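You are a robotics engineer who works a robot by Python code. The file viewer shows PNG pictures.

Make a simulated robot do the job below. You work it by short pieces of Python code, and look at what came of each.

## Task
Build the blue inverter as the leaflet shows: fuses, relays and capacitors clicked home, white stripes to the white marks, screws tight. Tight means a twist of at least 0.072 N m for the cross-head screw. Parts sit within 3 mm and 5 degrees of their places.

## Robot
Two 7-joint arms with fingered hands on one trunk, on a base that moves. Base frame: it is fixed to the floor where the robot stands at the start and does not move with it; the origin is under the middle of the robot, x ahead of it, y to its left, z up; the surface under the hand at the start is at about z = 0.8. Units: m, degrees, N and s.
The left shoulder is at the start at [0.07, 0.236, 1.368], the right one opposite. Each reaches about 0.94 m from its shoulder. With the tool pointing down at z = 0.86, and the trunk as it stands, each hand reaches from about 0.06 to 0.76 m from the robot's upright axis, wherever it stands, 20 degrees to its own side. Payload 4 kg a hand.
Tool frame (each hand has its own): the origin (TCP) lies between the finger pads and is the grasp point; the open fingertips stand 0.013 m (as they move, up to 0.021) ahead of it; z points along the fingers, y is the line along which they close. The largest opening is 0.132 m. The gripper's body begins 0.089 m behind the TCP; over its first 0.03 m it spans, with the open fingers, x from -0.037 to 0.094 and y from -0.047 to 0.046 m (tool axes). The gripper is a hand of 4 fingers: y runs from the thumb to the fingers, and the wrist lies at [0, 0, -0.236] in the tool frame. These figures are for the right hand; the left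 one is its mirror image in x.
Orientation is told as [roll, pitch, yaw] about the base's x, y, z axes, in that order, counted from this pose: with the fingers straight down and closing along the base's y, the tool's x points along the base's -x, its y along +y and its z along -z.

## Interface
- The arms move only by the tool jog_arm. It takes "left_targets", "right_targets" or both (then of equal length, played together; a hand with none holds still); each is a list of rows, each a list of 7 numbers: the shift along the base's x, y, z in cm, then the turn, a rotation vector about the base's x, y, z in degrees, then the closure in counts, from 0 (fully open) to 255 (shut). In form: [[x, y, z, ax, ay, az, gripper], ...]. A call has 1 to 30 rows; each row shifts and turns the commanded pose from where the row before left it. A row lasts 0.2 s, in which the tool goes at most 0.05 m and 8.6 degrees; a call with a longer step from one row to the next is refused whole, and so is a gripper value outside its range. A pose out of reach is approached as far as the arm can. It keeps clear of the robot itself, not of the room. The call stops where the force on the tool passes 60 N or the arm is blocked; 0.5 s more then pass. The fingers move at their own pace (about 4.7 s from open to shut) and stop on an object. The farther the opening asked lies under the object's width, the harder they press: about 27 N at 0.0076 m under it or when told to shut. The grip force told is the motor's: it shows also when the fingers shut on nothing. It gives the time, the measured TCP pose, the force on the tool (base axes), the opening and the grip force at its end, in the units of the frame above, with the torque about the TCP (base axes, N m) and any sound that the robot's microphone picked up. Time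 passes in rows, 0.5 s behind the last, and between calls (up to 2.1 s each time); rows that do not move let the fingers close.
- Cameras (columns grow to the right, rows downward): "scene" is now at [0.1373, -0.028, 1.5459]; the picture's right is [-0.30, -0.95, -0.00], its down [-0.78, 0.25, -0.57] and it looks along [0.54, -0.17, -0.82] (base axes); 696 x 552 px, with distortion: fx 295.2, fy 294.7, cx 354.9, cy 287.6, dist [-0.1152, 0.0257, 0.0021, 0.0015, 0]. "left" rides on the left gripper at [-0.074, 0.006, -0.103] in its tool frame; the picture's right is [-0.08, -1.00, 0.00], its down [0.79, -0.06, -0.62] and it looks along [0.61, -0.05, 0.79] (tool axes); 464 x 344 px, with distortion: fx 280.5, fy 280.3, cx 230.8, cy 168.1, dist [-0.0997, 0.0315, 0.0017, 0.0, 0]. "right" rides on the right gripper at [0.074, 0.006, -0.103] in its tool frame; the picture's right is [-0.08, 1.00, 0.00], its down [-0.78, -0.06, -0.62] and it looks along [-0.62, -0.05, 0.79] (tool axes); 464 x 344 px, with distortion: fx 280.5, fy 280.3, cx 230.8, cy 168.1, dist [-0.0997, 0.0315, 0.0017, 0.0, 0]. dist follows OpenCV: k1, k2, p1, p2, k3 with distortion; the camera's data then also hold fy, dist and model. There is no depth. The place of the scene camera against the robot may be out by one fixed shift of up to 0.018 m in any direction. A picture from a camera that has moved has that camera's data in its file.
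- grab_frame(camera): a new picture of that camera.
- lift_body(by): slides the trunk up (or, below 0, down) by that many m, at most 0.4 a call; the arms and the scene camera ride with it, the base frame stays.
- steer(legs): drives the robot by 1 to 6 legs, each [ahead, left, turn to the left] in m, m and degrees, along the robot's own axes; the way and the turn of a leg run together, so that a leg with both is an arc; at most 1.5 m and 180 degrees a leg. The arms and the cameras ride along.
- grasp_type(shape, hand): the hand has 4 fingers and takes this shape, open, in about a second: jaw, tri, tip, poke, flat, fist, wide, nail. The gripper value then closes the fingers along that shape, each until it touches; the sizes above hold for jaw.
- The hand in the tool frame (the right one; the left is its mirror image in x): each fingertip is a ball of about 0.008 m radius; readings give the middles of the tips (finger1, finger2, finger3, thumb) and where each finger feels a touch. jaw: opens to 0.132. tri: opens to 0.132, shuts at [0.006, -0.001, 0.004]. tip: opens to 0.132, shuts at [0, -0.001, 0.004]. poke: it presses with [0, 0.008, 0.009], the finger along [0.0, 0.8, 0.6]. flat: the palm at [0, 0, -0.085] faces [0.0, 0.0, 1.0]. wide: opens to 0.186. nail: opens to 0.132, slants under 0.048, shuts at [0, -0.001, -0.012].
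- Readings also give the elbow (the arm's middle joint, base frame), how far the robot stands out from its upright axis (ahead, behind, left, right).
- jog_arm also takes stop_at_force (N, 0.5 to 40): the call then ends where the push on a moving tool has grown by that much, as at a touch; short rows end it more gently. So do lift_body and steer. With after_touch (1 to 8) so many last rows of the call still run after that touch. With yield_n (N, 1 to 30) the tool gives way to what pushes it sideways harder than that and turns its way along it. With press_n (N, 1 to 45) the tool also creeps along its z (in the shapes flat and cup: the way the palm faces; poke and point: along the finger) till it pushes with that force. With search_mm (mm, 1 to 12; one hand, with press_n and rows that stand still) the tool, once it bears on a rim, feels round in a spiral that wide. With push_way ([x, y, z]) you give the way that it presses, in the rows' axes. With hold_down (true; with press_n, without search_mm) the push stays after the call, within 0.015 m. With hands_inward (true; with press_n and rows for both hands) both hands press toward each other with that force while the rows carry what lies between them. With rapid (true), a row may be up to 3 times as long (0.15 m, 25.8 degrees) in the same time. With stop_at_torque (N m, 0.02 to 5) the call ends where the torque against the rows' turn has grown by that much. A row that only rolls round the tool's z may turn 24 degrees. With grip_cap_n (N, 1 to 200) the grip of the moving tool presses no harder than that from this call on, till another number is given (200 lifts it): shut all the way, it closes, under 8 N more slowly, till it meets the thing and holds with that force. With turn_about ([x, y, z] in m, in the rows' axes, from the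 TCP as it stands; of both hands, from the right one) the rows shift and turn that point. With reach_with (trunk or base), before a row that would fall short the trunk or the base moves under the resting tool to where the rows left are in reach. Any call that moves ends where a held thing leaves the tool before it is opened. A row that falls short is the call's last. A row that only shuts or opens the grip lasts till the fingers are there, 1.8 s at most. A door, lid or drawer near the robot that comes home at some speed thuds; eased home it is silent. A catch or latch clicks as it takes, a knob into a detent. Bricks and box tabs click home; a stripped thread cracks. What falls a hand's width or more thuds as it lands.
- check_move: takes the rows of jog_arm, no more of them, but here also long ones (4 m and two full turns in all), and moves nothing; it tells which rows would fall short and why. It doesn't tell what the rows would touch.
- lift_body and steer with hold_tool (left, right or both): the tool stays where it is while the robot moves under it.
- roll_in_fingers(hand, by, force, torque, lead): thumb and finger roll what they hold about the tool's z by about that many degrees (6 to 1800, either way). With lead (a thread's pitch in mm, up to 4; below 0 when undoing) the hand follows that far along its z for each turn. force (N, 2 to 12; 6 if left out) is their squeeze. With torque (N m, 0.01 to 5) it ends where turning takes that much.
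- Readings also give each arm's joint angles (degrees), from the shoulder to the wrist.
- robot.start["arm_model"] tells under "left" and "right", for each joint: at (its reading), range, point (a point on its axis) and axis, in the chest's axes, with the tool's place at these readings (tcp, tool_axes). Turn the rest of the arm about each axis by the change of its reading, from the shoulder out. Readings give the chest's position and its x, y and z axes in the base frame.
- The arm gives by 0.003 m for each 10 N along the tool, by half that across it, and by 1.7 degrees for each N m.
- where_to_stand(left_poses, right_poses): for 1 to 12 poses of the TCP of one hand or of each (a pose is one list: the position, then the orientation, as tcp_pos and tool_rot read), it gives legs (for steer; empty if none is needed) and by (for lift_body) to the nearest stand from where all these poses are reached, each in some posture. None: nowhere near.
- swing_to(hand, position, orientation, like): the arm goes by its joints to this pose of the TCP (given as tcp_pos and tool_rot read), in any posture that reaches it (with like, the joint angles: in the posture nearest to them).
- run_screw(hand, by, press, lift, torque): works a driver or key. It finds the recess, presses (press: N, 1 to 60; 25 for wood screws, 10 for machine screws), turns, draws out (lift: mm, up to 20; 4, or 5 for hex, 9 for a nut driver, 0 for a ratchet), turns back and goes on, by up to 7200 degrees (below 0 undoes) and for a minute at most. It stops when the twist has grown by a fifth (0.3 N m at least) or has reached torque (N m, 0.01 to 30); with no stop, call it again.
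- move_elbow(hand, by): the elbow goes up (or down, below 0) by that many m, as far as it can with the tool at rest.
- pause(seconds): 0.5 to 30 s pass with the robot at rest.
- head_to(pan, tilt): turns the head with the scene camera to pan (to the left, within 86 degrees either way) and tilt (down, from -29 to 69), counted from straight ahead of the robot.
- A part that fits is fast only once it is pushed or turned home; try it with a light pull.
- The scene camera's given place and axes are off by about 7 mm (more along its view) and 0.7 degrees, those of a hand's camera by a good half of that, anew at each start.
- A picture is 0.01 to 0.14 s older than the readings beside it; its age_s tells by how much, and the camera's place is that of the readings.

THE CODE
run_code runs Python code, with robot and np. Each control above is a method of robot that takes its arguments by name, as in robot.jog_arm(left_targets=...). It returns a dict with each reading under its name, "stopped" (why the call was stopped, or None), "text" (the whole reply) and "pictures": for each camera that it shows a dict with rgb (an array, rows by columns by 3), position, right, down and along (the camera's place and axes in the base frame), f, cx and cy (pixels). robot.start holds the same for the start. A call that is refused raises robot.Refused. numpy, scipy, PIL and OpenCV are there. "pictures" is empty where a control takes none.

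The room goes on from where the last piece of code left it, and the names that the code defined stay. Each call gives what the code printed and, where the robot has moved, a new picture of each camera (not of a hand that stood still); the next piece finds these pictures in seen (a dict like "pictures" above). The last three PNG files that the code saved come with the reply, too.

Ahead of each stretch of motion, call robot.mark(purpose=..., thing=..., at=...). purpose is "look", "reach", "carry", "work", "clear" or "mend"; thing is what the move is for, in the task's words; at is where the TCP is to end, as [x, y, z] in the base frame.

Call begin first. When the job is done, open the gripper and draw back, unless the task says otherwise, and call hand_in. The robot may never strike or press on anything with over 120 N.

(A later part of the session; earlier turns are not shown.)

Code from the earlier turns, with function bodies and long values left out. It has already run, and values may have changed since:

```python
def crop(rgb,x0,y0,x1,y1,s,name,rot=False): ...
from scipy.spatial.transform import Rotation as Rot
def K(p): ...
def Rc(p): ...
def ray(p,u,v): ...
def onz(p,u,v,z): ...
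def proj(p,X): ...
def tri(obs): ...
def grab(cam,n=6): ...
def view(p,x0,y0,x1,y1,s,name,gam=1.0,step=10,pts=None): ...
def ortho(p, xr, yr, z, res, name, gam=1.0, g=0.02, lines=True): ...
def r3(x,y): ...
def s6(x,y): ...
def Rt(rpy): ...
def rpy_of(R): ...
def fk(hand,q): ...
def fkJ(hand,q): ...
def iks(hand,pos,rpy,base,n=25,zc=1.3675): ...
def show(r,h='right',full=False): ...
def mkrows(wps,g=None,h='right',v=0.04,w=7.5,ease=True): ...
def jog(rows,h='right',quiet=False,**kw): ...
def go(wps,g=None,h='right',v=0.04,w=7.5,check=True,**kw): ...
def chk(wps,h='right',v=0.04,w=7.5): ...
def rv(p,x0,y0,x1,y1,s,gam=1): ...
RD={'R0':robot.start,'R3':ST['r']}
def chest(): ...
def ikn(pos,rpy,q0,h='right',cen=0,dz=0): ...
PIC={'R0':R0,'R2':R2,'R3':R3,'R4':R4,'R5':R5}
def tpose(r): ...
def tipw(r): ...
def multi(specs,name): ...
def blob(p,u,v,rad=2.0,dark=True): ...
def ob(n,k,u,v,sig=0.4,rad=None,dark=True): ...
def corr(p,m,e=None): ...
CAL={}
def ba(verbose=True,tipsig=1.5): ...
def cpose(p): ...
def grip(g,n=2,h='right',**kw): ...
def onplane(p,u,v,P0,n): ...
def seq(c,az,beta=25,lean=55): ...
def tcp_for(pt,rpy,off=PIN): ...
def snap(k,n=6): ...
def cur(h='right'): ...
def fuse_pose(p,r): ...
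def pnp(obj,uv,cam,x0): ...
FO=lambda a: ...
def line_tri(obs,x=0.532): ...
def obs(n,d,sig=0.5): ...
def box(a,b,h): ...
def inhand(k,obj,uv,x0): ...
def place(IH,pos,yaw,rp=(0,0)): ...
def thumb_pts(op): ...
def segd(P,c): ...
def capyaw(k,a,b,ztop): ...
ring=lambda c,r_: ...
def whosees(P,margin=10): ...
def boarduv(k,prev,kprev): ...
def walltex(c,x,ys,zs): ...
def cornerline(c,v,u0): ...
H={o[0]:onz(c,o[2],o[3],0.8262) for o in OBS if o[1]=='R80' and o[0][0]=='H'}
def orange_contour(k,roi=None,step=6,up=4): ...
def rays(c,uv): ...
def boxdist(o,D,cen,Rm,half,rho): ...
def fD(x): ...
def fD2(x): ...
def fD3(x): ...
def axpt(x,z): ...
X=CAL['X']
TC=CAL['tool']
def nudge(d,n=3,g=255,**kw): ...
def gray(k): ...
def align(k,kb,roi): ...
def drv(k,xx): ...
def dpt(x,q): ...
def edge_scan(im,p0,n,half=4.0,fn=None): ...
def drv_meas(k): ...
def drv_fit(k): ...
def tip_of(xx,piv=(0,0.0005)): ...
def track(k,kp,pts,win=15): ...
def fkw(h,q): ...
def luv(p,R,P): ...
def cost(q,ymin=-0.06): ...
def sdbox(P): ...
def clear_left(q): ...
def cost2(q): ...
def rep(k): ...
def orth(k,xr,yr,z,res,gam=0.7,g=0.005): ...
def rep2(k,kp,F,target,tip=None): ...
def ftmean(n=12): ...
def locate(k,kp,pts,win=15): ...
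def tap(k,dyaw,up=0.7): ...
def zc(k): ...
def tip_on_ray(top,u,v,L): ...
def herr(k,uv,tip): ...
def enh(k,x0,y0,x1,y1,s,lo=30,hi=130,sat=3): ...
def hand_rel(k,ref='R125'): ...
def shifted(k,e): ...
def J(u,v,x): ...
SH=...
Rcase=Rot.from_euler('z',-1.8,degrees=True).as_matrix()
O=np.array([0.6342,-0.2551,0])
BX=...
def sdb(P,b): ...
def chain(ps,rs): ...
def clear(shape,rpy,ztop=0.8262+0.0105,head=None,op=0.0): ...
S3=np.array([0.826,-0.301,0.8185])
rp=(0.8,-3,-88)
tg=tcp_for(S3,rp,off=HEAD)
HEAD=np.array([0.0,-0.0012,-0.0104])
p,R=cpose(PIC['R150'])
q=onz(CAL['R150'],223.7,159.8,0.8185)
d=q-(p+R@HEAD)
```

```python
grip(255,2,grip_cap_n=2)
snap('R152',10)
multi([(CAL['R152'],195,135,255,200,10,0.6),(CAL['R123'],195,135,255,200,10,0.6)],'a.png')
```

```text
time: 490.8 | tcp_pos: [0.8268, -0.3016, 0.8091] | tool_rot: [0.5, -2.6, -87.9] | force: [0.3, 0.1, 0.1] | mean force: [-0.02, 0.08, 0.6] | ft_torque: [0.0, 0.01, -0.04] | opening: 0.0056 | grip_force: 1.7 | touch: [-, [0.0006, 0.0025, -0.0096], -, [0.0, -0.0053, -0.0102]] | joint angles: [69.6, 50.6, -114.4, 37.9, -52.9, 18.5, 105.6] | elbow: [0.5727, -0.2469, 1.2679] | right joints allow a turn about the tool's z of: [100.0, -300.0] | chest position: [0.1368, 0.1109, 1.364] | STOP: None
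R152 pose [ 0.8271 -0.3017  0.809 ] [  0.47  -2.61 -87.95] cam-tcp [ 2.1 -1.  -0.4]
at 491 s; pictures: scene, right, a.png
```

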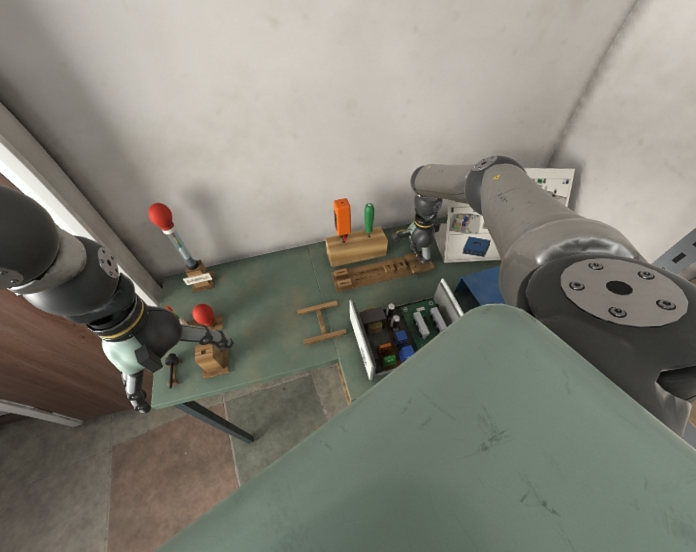

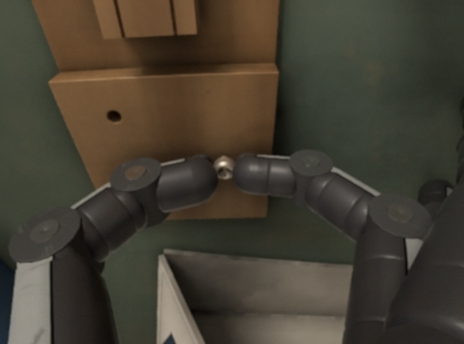

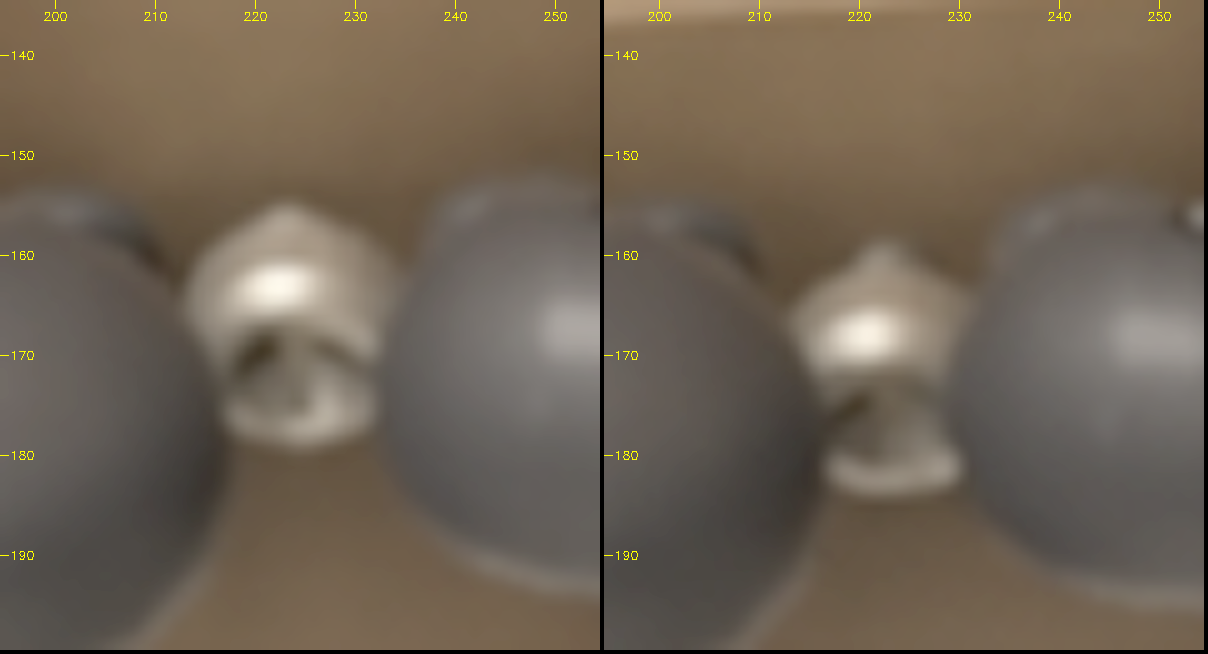

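```python
robot.mark(purpose='carry',thing='screw',at=[0.634,-0.255,0.828])
jog([[0,0,z,0,0,0,255] for z in (0.2,0.3,0.4,0.5,0.5,0.3)])
snap('R153',10)
multi([(CAL['R153'],0,0,464,344,2,0.7),(CAL['R153'],195,130,255,195,8,0.6)],'a.png')
```

```text
time: 492.4 | tcp_pos: [0.827, -0.3026, 0.8313] | tool_rot: [0.5, -2.6, -87.9] | force: [-0.7, 0.2, 0.2] | ft_torque: [0.01, -0.02, 0.02] | opening: 0.0055 | grip_force: 2.0 | touch: [-, [0.0, 0.0034, -0.0085], -, [0.0001, -0.0056, -0.0097]] | joint angles: [74.0, 53.7, -116.7, 44.0, -53.9, 17.1, 107.3] | elbow: [0.5709, -0.259, 1.2896] | right joints allow a turn about the tool's z of: [90.0, -290.0] | chest position: [0.1352, 0.1094, 1.3664] | STOP: None
R153 pose [ 0.8272 -0.3026  0.8313] [  0.45  -2.63 -87.99] cam-tcp [ 1.4 -0.  -0.1]
at 492 s; pictures: scene, right, a.png
```

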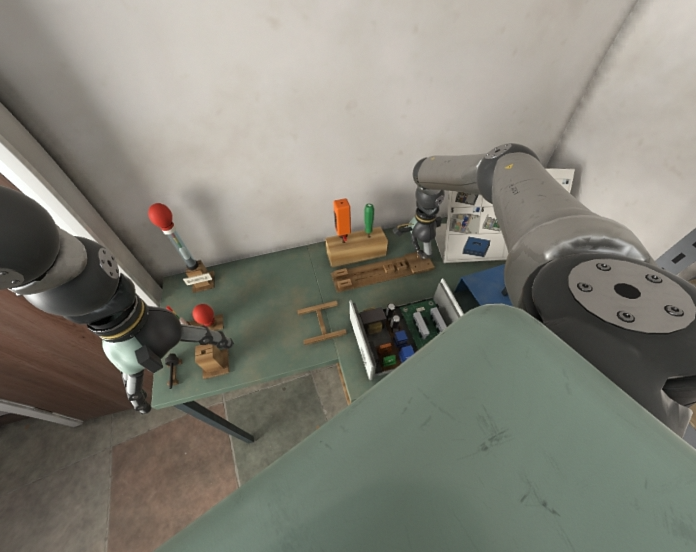

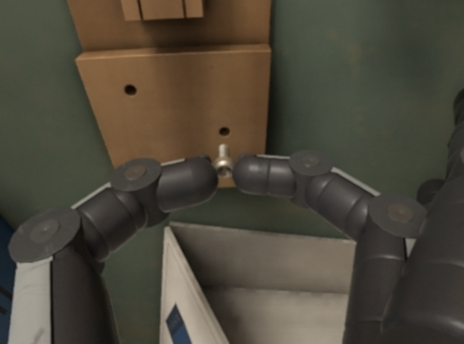

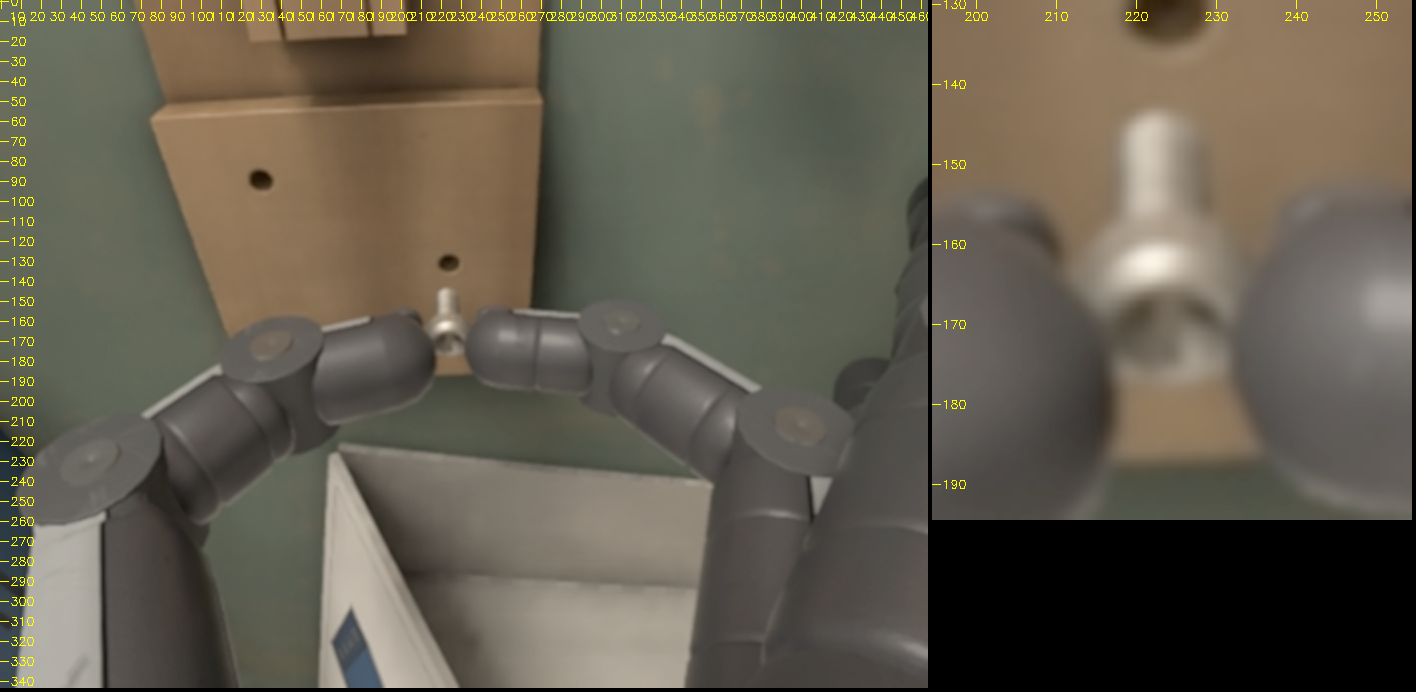

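```python
top3=onplane(TC,224.0,171.0,[0,0,-0.009],[0,0,1]);tip3=tip_on_ray(top3,223.4,146.6,0.0165);print(top3,tip3,np.degrees(np.arcsin((tip3-top3)[:2]/0.0165)))
for roll in (-4,-6,-8,-10):
  for pit in (-3,-6,-9):
    res=[]
    for yaw in np.arange(-92,-72,0.5):
        R=Rt((roll,pit,yaw));mid=top3+(tip3-top3)*0.85
        o=clear('nail',(roll,pit,yaw),ztop=0.8262-0.0025,head=mid,op=0.001);res.append((min(o['th-wall'],o['th-sink']),pit,yaw,{k:float(round(v,1)) for k,v in o.items() if v<7}))
    res.sort(key=lambda t:-t[0]);print(roll,res[0][1:])
```

```text
[ 0.0001 -0.0012 -0.009 ] [ 0.0011 -0.0016  0.0075] [ 3.3684 -1.5366]
-4 (-3, np.float64(-82.5), {'th-wall': 0.3, 'th-sink': 0.0, 'ix-board': 4.7})
-4 (-6, np.float64(-79.5), {'th-wall': 0.6, 'th-sink': 0.1, 'ix-board': 4.7})
-4 (-9, np.float64(-76.0), {'th-wall': 0.4, 'th-sink': 0.6, 'ix-board': 4.6})
-6 (-3, np.float64(-82.0), {'th-wall': 0.3, 'th-sink': 0.2, 'ix-board': 4.4})
-6 (-6, np.float64(-78.5), {'th-wall': 0.3, 'th-sink': 0.4, 'ix-board': 4.3})
-6 (-9, np.float64(-75.5), {'th-wall': 0.8, 'th-sink': 0.4, 'ix-board': 4.2, 'id1-bench': 6.9})
-8 (-3, np.float64(-81.5), {'th-wall': 0.3, 'th-sink': 0.2, 'ix-board': 4.0, 'id1-bench': 6.0})
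-8 (-6, np.float64(-78.0), {'th-wall': 0.6, 'th-sink': 0.4, 'ix-board': 3.9, 'id1-bench': 4.9})
-8 (-9, np.float64(-74.5), {'th-wall': 0.8, 'th-sink': 0.6, 'ix-board': 3.8, 'id1-bench': 3.8})
-10 (-3, np.float64(-81.0), {'th-wall': 0.4, 'th-sink': 0.3, 'ix-board': 3.6, 'id1-bench': 2.9, 'id-1-bench': 5.3})
-10 (-6, np.float64(-77.0), {'th-wall': 0.5, 'th-sink': 0.6, 'ix-board': 3.5, 'id1-bench': 1.8, 'id-1-bench': 6.6})
-10 (-9, np.float64(-73.5), {'th-wall': 0.9, 'th-sink': 0.7, 'ix-board': 3.3, 'id1-bench': 0.7})
at 492 s; pictures: none, as the robot has not moved
```

```python
rp=(-3,-7,-78.5)
tg=tcp_for(H['HFR']+[0,0.001,0.032],rp,off=tip3);print(tg)
go([((0.80,-0.275,0.862),(0,-4,-85)),((0.73,-0.246,0.872),rp),(tg+[0.015,0.005,0.008],rp),(tg,rp)],v=0.022,w=5)
snap('R154',10);snap('S154')
d=herr('R154',proj(CAL['R154'],[H['HFR']])[0],tip3)
multi([(CAL['R154'],0,0,464,344,2,0.7,[H['HFR']]),(CAL['R154'],195,95,255,185,8,0.6,[H['HFR']])],'a.png')
```

```text
[ 0.6363 -0.2538  0.8656]
time: 495.2 | tcp_pos: [0.6352, -0.2526, 0.8647] | tool_rot: [-2.9, -7.1, -78.8] | force: [0.0, -0.5, -0.4] | ft_torque: [0.01, 0.0, -0.03] | opening: 0.0055 | grip_force: 1.9 | touch: [-, [0.0003, 0.0026, -0.0093], -, [0.0, -0.0053, -0.0102]] | joint angles: [80.5, 79.8, -115.7, 103.3, -62.0, -14.0, 121.3] | elbow: [0.474, -0.3743, 1.3414] | right joints allow a turn about the tool's z of: [50.0, -290.0] | chest position: [0.1356, 0.1107, 1.3667] | STOP: None
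R154 pose [ 0.6352 -0.2524  0.8648] [ -2.85  -7.   -78.79] cam-tcp [-0.   1.2  0.6]
R154 hole px 228.19 110.94 hole-tip [  1.   -1.5 -31.1]
at 495 s; pictures: scene, right, a.png
```

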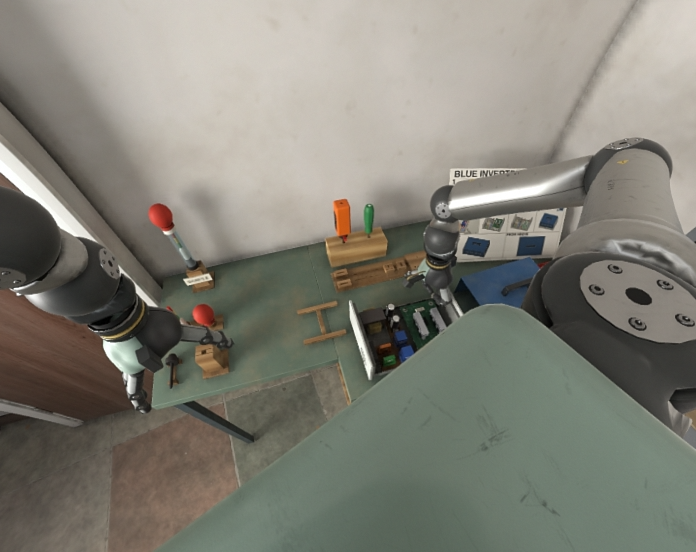

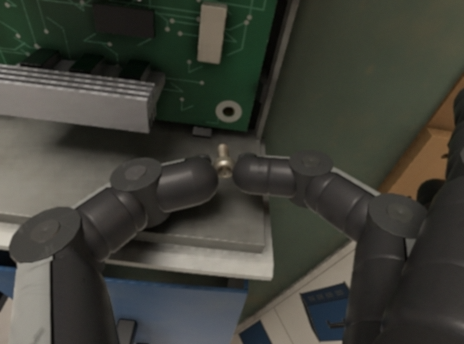

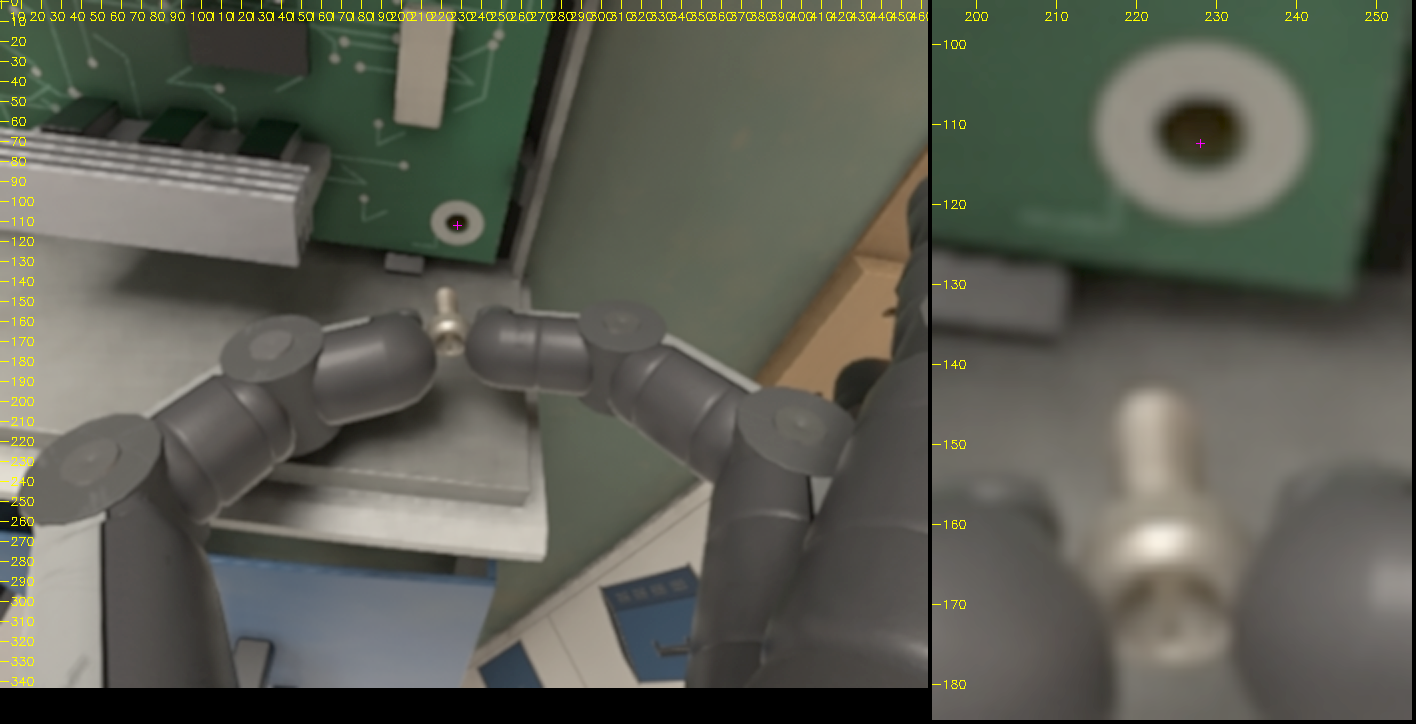

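```python
multi([(CAL['R80'],320,0,430,60,6,0.8),(CAL['R72'],400,0,464,60,6,0.8),(CAL['R154'],235,230,285,290,6,0.7),(CAL['R132'],240,190,330,344,4,0.7),(CAL['R154'],130,60,180,140,6,0.7),(CAL['R125'],190,215,240,295,6,0.7),(CAL['R149'],20,0,60,50,6,0.7)],'a.png')
```

```text
at 495 s; pictures: a.png
```

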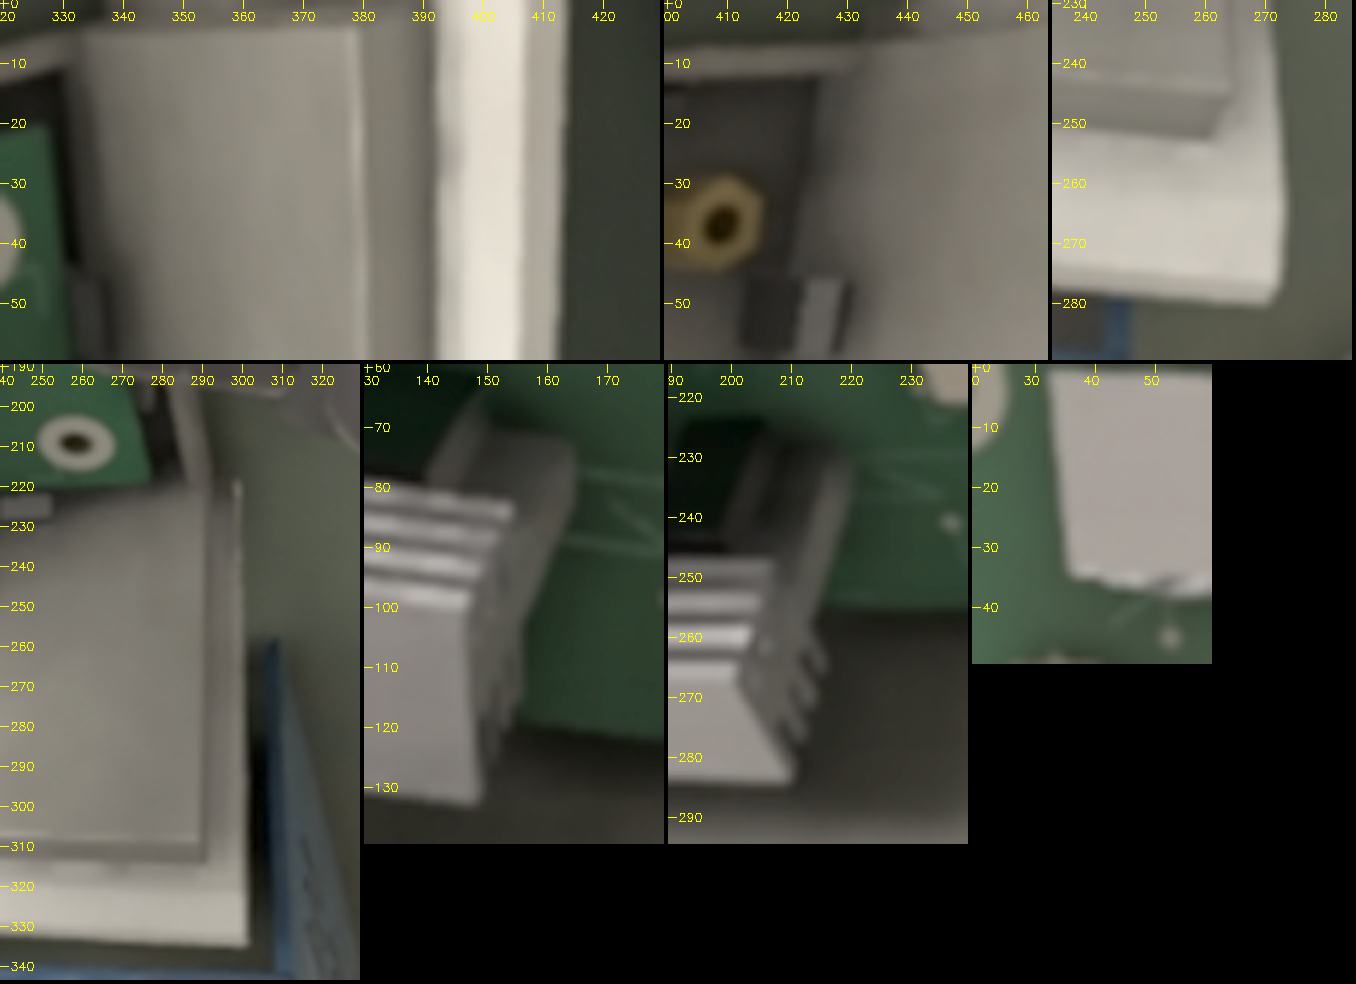

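```python
def T3(*a):
    A=np.zeros((3,3));b=np.zeros(3)
    for k,u,v in a:
        d=ray(CAL[k],u,v);d=d/np.linalg.norm(d);o=np.array(CAL[k]['position']);M=np.eye(3)-np.outer(d,d);A+=M;b+=M@o
    P=np.linalg.solve(A,b);return P,[ (proj(CAL[k],[P])[0]-[u,v]).round(1).tolist() for k,u,v in a]
print('hole',T3(('R154',228.2,110.9),('R80',*blob(PIC['R80'],314,40,4)),('R132',258,209)))
print('ledge in',T3(('R154',264.3,244.3),('R80',379,3.5),('R132',289.5,308.5)))
print('ledge out',T3(('R154',262,253),('R132',291,314.5)))
print('plate top in',T3(('R154',272.3,277),('R132',301.5,334)))
print('sink top out',T3(('R154',149,133),('R125',210.5,284.5),('R149',32.5,0.5)))
print('sink top in',T3(('R154',147,99),('R125',201,266),('R149',36,35)))
```

```text
hole (array([ 0.6341, -0.2551,  0.8251]), [[-0.3, 0.4], [-0.2, 0.0], [0.1, -0.1]])
ledge in (array([ 0.6549, -0.2761,  0.891 ]), [[-0.3, 0.3], [-0.2, -0.1], [0.1, -0.1]])
ledge out (array([ 0.6549, -0.2811,  0.8924]), [[-0.0, -0.0], [0.0, 0.0]])
plate top in (array([ 0.6603, -0.2867,  0.901 ]), [[0.1, 1.0], [-0.1, -0.8]])
sink top out (array([ 0.6011, -0.2481,  0.8598]), [[0.6, 1.3], [-0.8, -1.0], [-0.3, -0.1]])
sink top in (array([ 0.6018, -0.2315,  0.8593]), [[1.2, 1.2], [-1.0, -0.6], [-0.0, 0.0]])
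at 495 s; pictures: none, as the robot has not moved
```

```python
tip3=tip_on_ray(top3,222.9,146.5,0.0165)
d=herr('R154',(228,111),tip3)
p,R=cpose(PIC['R154']);pt=p+R@tip3+d+[-0.0003,-0.0003,0.0025]
rp=(-3,-7,-78.0);tg=tcp_for(pt,rp,off=tip3)+(cur()[0]-p)
go([(tg+[0,0,0.018],rp),(tg,rp)],v=0.006,w=2,stop_at_force=2)
snap('R155',10)
p,R=cpose(PIC['R155']);print('tip',p+R@tip3)
multi([(CAL['R155'],0,0,464,344,2,0.7,[H['HFR']]),(CAL['R155'],195,115,255,185,8,0.6,[H['HFR']])],'a.png')
```

```text
R154 hole px 228.19 111.06 hole-tip [  1.2  -1.6 -31.2]
time: 496.9 | tcp_pos: [0.6369, -0.2546, 0.8378] | tool_rot: [-3.0, -6.9, -77.9] | force: [0.2, -0.6, 0.3] | ft_torque: [0.0, -0.01, 0.02] | opening: 0.0055 | grip_force: 1.6 | touch: [-, [-0.0002, 0.0036, -0.0091], -, [-0.0003, -0.0053, -0.0104]] | joint angles: [76.8, 77.2, -116.7, 99.4, -57.2, -13.6, 119.0] | elbow: [0.4834, -0.3657, 1.329] | right joints allow a turn about the tool's z of: [50.0, -290.0] | chest position: [0.1358, 0.111, 1.3667] | STOP: None
R155 pose [ 0.6371 -0.2545  0.8377] [ -3.06  -6.91 -77.83] cam-tcp [ 1.7  0.6 -0.6]
tip [ 0.6349 -0.2547  0.8303]
at 497 s; pictures: scene, right, a.png
```

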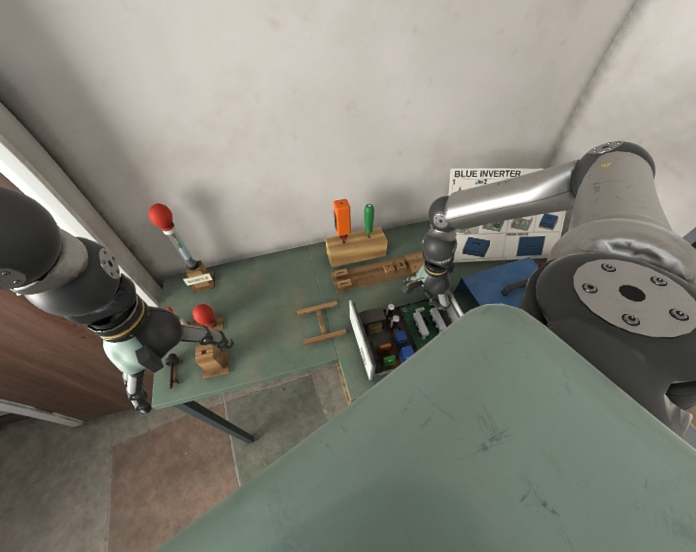

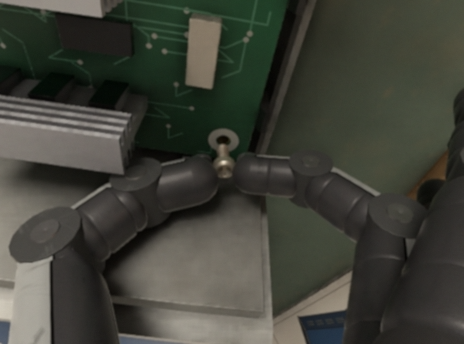

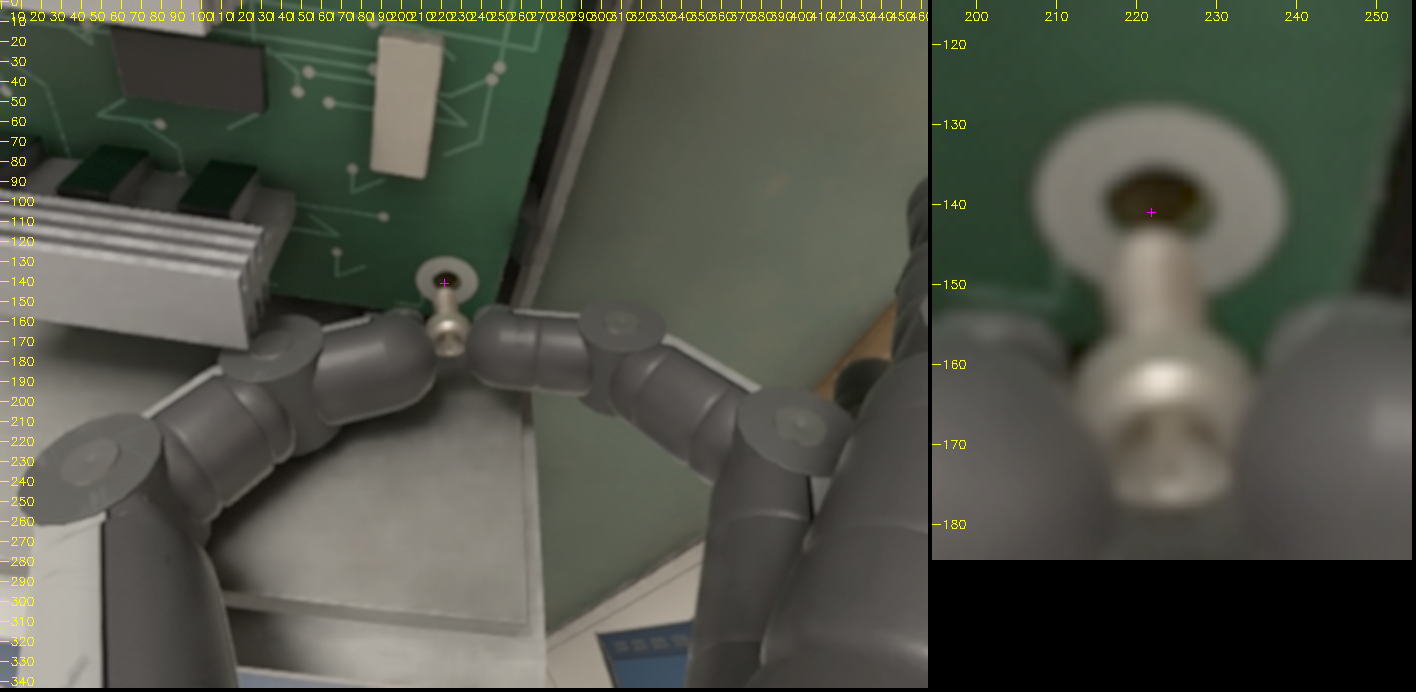

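```python
r=jog([[-0.03,0,-0.12,0,0,0,255],[-0.02,0,-0.15,0,0,0,255]]+[[0,0,-0.1,0,0,0,255]]*3+[[0,0,-0.05,0,0,0,255]],stop_at_force=1.5)
snap('R156',10)
p,R=cpose(PIC['R156']);print('tip',p+R@tip3)
multi([(CAL['R155'],195,120,255,185,10,0.6,[H['HFR']]),(CAL['R156'],195,120,255,185,10,0.6,[H['HFR']])],'a.png')
```

```text
time: 498.4 | tcp_pos: [0.6355, -0.2541, 0.8318] | tool_rot: [-3.0, -6.9, -77.9] | force: [-0.6, 0.0, -1.6] | ft_torque: [0.0, -0.03, 0.0] | opening: 0.0055 | grip_force: 1.4 | touch: [-, [0.0, 0.0028, -0.0091], -, [0.0005, -0.0047, -0.0094]] | joint angles: [76.0, 76.7, -116.9, 98.8, -56.2, -13.7, 118.9] | elbow: [0.4874, -0.3585, 1.3271] | right joints allow a turn about the tool's z of: [50.0, -290.0] | chest position: [0.1358, 0.111, 1.3667] | STOP: None
R156 pose [ 0.6358 -0.2543  0.8318] [ -3.02  -6.91 -77.75] cam-tcp [ 1.8 -1.1  0.2]
tip [ 0.6335 -0.2545  0.8244]
at 498 s; pictures: scene, right, a.png
```

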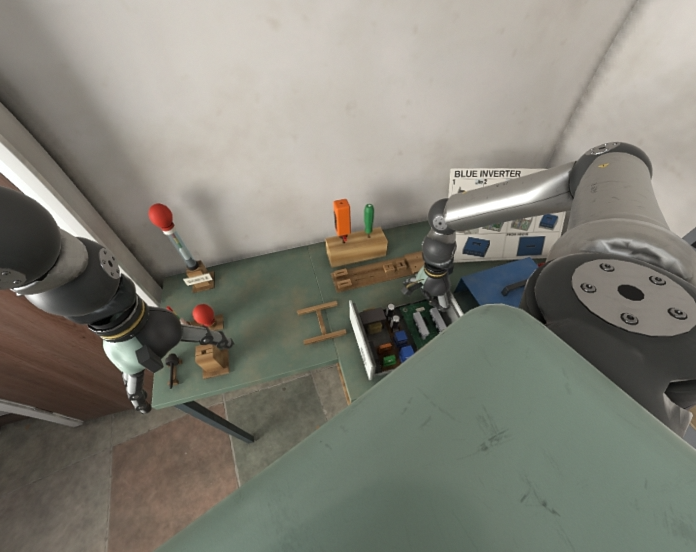

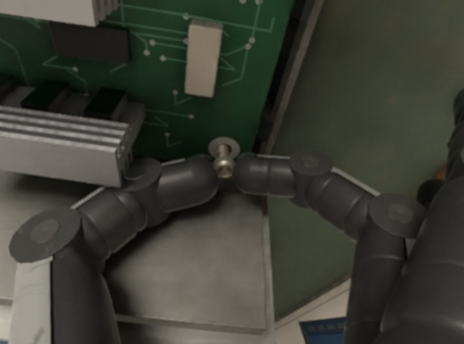

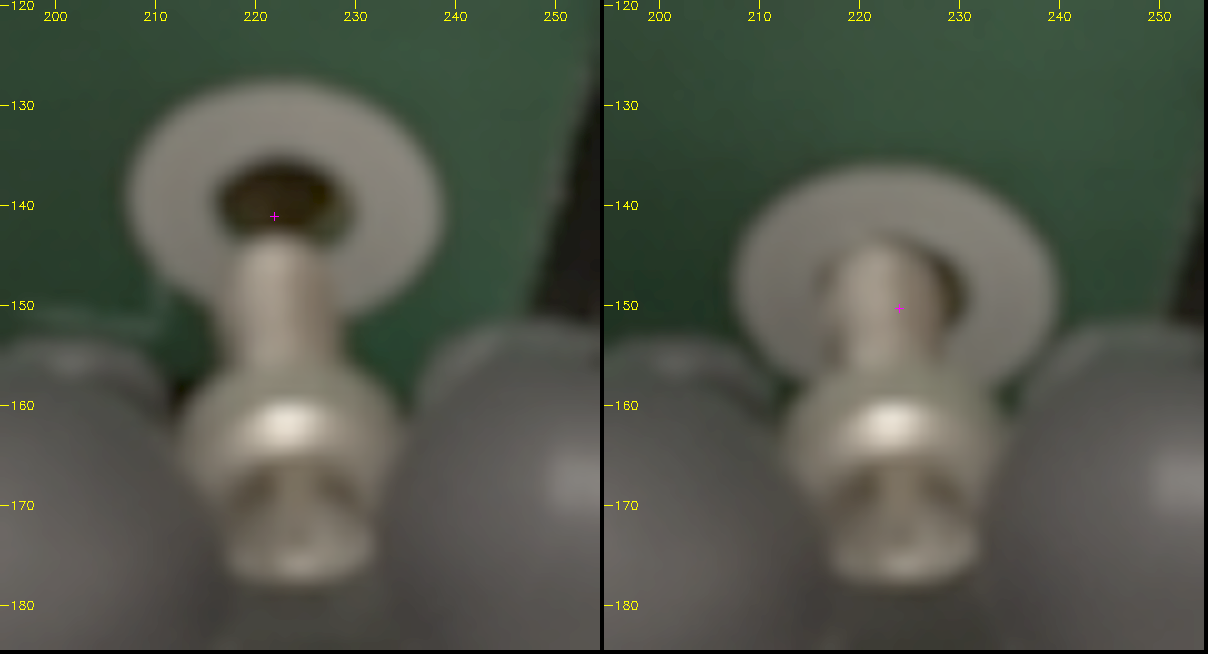

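```python
r=jog([[0,-0.015,-0.07,0,0,0,255]]*2+[[0,0,-0.07,0,0,0,255]]*3+[[0,0,0,0,0,0,255]]*2,stop_at_force=1.5)
snap('R157',10)
p,R=cpose(PIC['R157']);print('tip',p+R@tip3)
multi([(CAL['R156'],195,120,255,185,10,0.6,[H['HFR']]),(CAL['R157'],195,120,255,185,10,0.6,[H['HFR']])],'a.png')
```

```text
time: 500.0 | tcp_pos: [0.6362, -0.2543, 0.8281] | tool_rot: [-3.0, -6.9, -77.9] | force: [0.3, -0.9, -0.2] | mean force: [0.53, 0.14, 0.13] | ft_torque: [0.03, 0.02, -0.02] | opening: 0.0055 | grip_force: 2.5 | touch: [-, [0.0003, 0.003, -0.0088], -, [0.0005, -0.0055, -0.0108]] | joint angles: [75.5, 76.4, -117.0, 98.4, -55.5, -13.7, 118.8] | elbow: [0.4845, -0.362, 1.3238] | right joints allow a turn about the tool's z of: [50.0, -290.0] | chest position: [0.1358, 0.111, 1.3667] | STOP: None
R157 pose [ 0.6363 -0.2544  0.8279] [ -3.03  -6.9  -77.82] cam-tcp [ 0.6 -0.8 -1.1]
tip [ 0.634  -0.2546  0.8205]
at 500 s; pictures: scene, right, a.png
```

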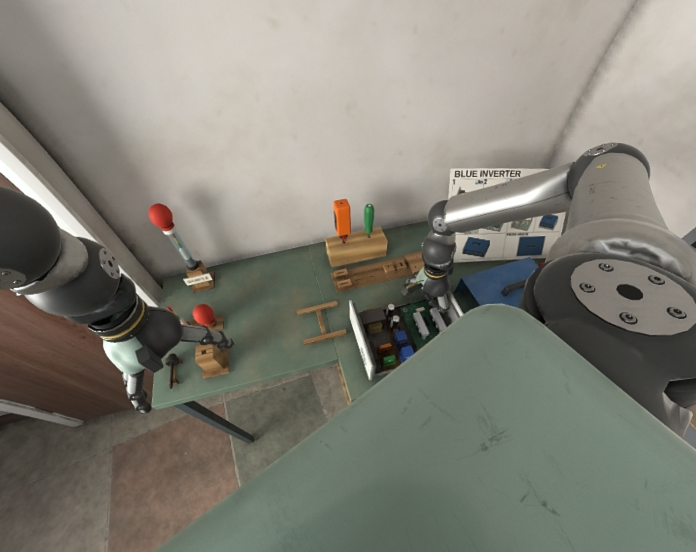

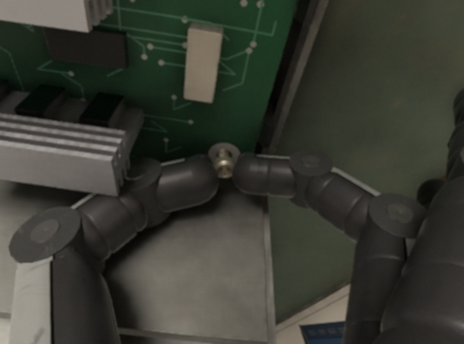

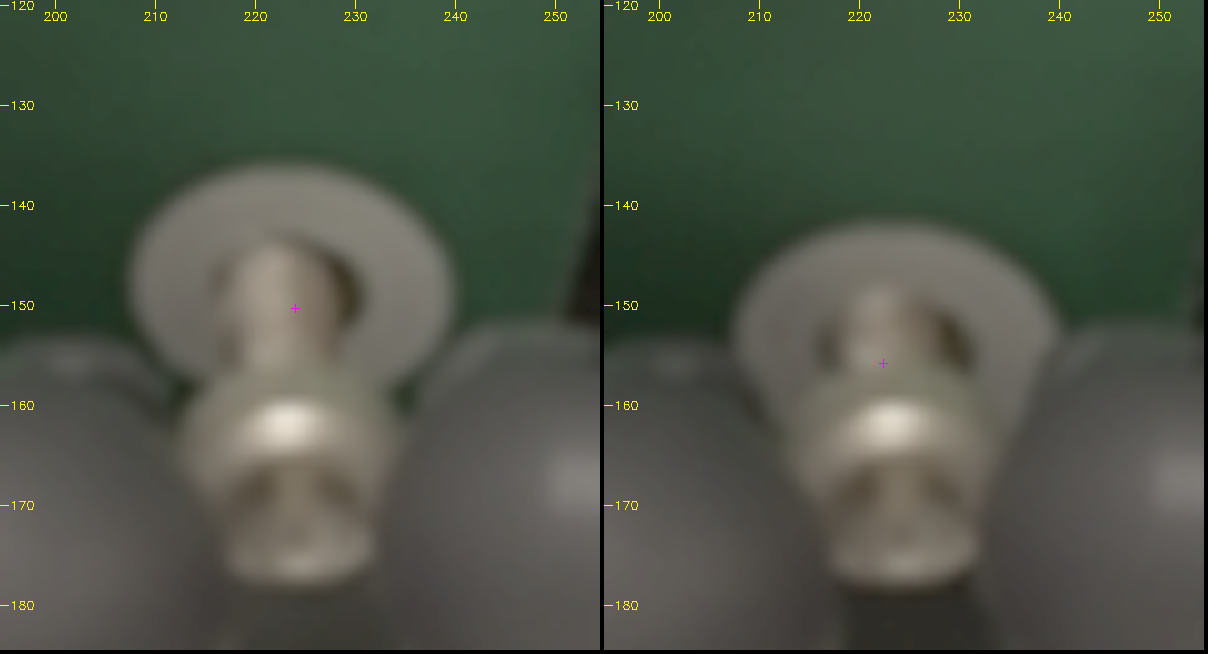

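```python
robot.mark(purpose='clear',thing='screw',at=[0.640,-0.250,0.885])
r=grip(230,1,quiet=True);print(r['right_touch'] if 'right_touch' in r else None,r['right_opening'])
p,R=cur()
go([(p+[0,0,0.015],None),(p+[0.004,0.004,0.057],None)],v=0.018)
snap('R158',10)
multi([(CAL['R158'],0,0,464,344,2,0.7),(CAL['R158'],190,75,250,140,8,0.6,[H['HFR'],H['HFR']+[0,0,0.0093]])],'a.png')
print({k:X[k] for k in('bar1','bar2','bar3','dHole','dTop','sTop','sHole')})
print([w for w in whosees([0.907,-0.07,0.92]) if w[0][0]!='S'])
```

```text
None 0.0122
time: 503.3 | tcp_pos: [0.6396, -0.2521, 0.8836] | tool_rot: [-3.0, -6.9, -77.9] | force: [0.5, 0.5, 0.8] | ft_torque: [0.03, -0.04, -0.01] | opening: 0.0123 | grip_force: 0.1 | joint angles: [80.7, 80.9, -112.3, 104.2, -65.8, -13.4, 120.4] | elbow: [0.471, -0.3777, 1.3414] | right joints allow a turn about the tool's z of: [50.0, -290.0] | chest position: [0.1357, 0.111, 1.3667] | STOP: None
R158 pose [ 0.6399 -0.2521  0.8835] [ -3.    -6.89 -77.84] cam-tcp [ 2.1  0.2 -1. ]
{'bar1': array([ 0.8789, -0.0658,  0.9031]), 'bar2': array([ 0.8772, -0.0737,  0.9042]), 'bar3': array([ 0.8766, -0.0738,  0.9132]), 'dHole': array([ 0.9078, -0.0709,  0.8706]), 'dTop': array([ 0.9088, -0.0716,  1.0249]), 'sTop': array([ 0.9165, -0.154 ,  0.991 ]), 'sHole': array([ 0.9059, -0.156 ,  0.8718])}
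[('R0', 400, 279, 0.71), ('R2', 215, 213, 0.44), ('R81', 239, 202, 0.21), ('R82', 225, 120, 0.15), ('R83', 227, 125, 0.14), ('R84', 229, 127, 0.14), ('R85', 257, 136, 0.24), ('R93', 362, 295, 0.33), ('R94', 362, 295, 0.33), ('R95', 353, 270, 0.34), ('R96', 362, 292, 0.33), ('R97', 364, 295, 0.33), ('R98', 364, 294, 0.33), ('R99', 360, 285, 0.33), ('R100', 362, 293, 0.33), ('R101', 363, 292, 0.33), ('R102', 363, 295, 0.33), ('R103', 363, 289, 0.33), ('R104', 362, 293, 0.33), ('R105', 363, 295, 0.33), ('R106', 363, 292, 0.33), ('R107', 356, 276, 0.34), ('R117', 225, 65, 0.22), ('R118', 225, 125, 0.14), ('R119', 313, 241, 0.23)]
at 503 s; pictures: scene, right, a.png
```

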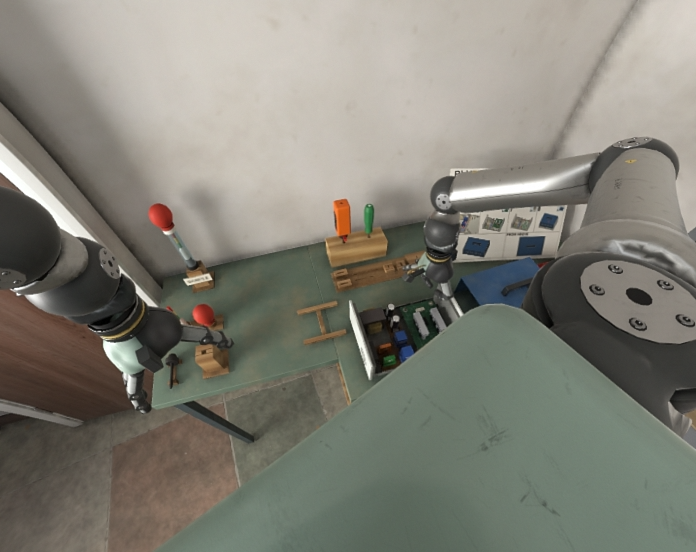

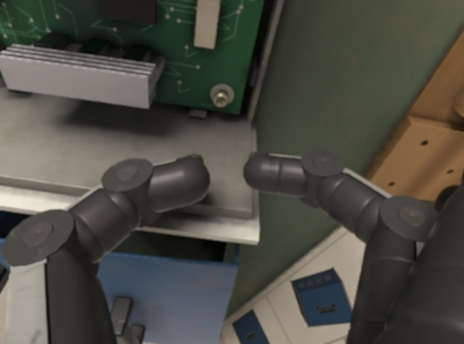

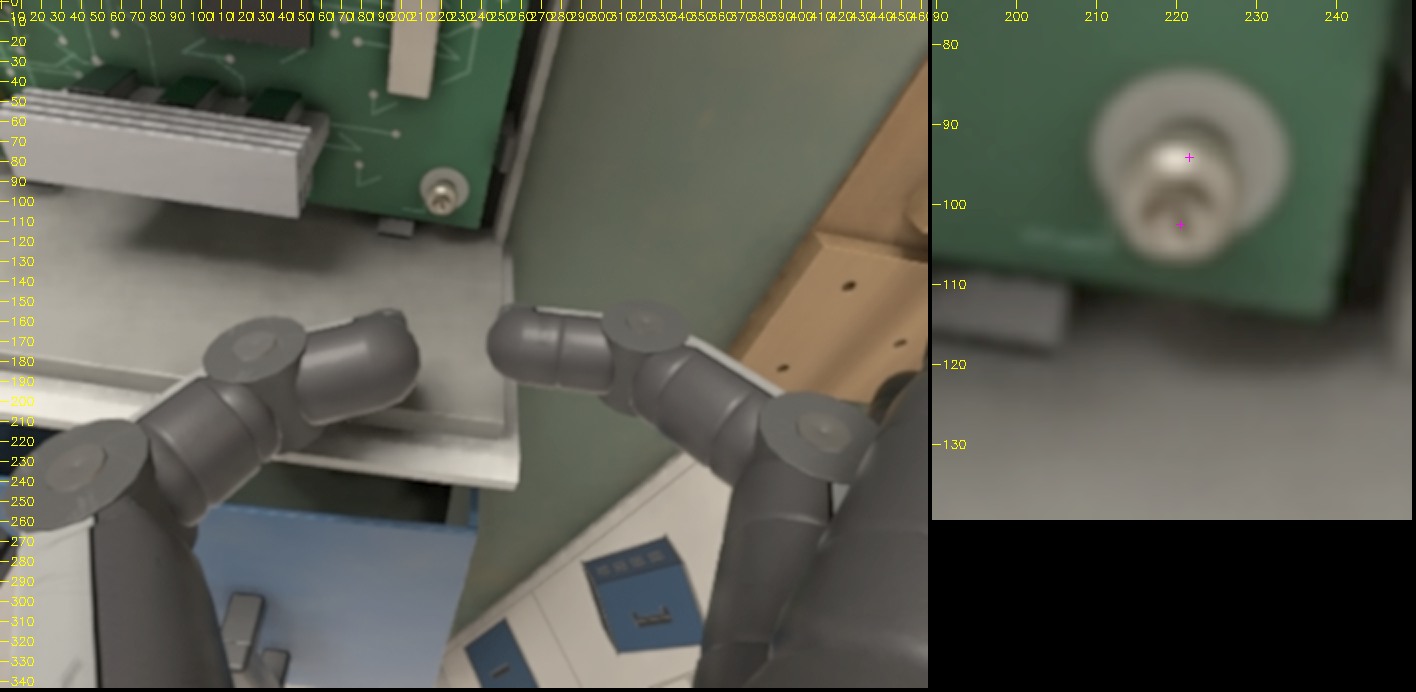

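```python
multi([(CAL[k],0,0,464,344,1.5,0.7) for k in ('R81','R85','R117','R119')],'a.png')
multi([(CAL['S154'],315,185,395,270,8,0.8),(CAL['R2'],170,170,270,290,6,0.8)],'b.png')
for k in ('R84','R85','R99'): print(k,RD[k]['right_fingertips'],RD[k]['right_opening'],RD[k]['right_tool_rot'],RD[k]['right_tcp_pos'],RD[k].get('right_touch'))
```

```text
R84 [[0.0228, 0.025, 0.005], [0.0002, 0.0269, 0.0052], [-0.0233, 0.0231, 0.005], [-0.0003, -0.027, 0.0027]] 0.0353 [0.5, -0.6, -0.9] [0.9064, -0.0713, 0.9468] [[0.0194, 0.0208, 0.0044], [0.0001, 0.0207, 0.0051], [-0.0192, 0.0191, 0.0053], [0.0003, -0.0215, 0.0032]]
R85 [[0.0228, 0.025, 0.005], [0.0002, 0.0269, 0.0052], [-0.0233, 0.0231, 0.005], [-0.0003, -0.027, 0.0027]] 0.035 [0.0, 0.1, -0.9] [0.8501, -0.0893, 1.0278] [[0.0187, 0.0203, 0.005], [0.0003, 0.0206, 0.005], [-0.0193, 0.0187, 0.0049], [0.0001, -0.021, 0.0021]]
R99 [[0.0234, 0.0253, 0.0052], [-0.0001, 0.0271, 0.0048], [-0.0233, 0.0231, 0.005], [-0.0004, -0.0268, 0.0025]] 0.0364 [1.3, -0.2, 29.2] [0.7855, -0.2771, 0.9653] [[0.0189, 0.0204, 0.0043], [-0.0007, 0.0223, 0.0053], [-0.0188, 0.0201, 0.0042], [0.0, -0.0201, 0.0037]]
at 503 s; pictures: a.png, b.png
```

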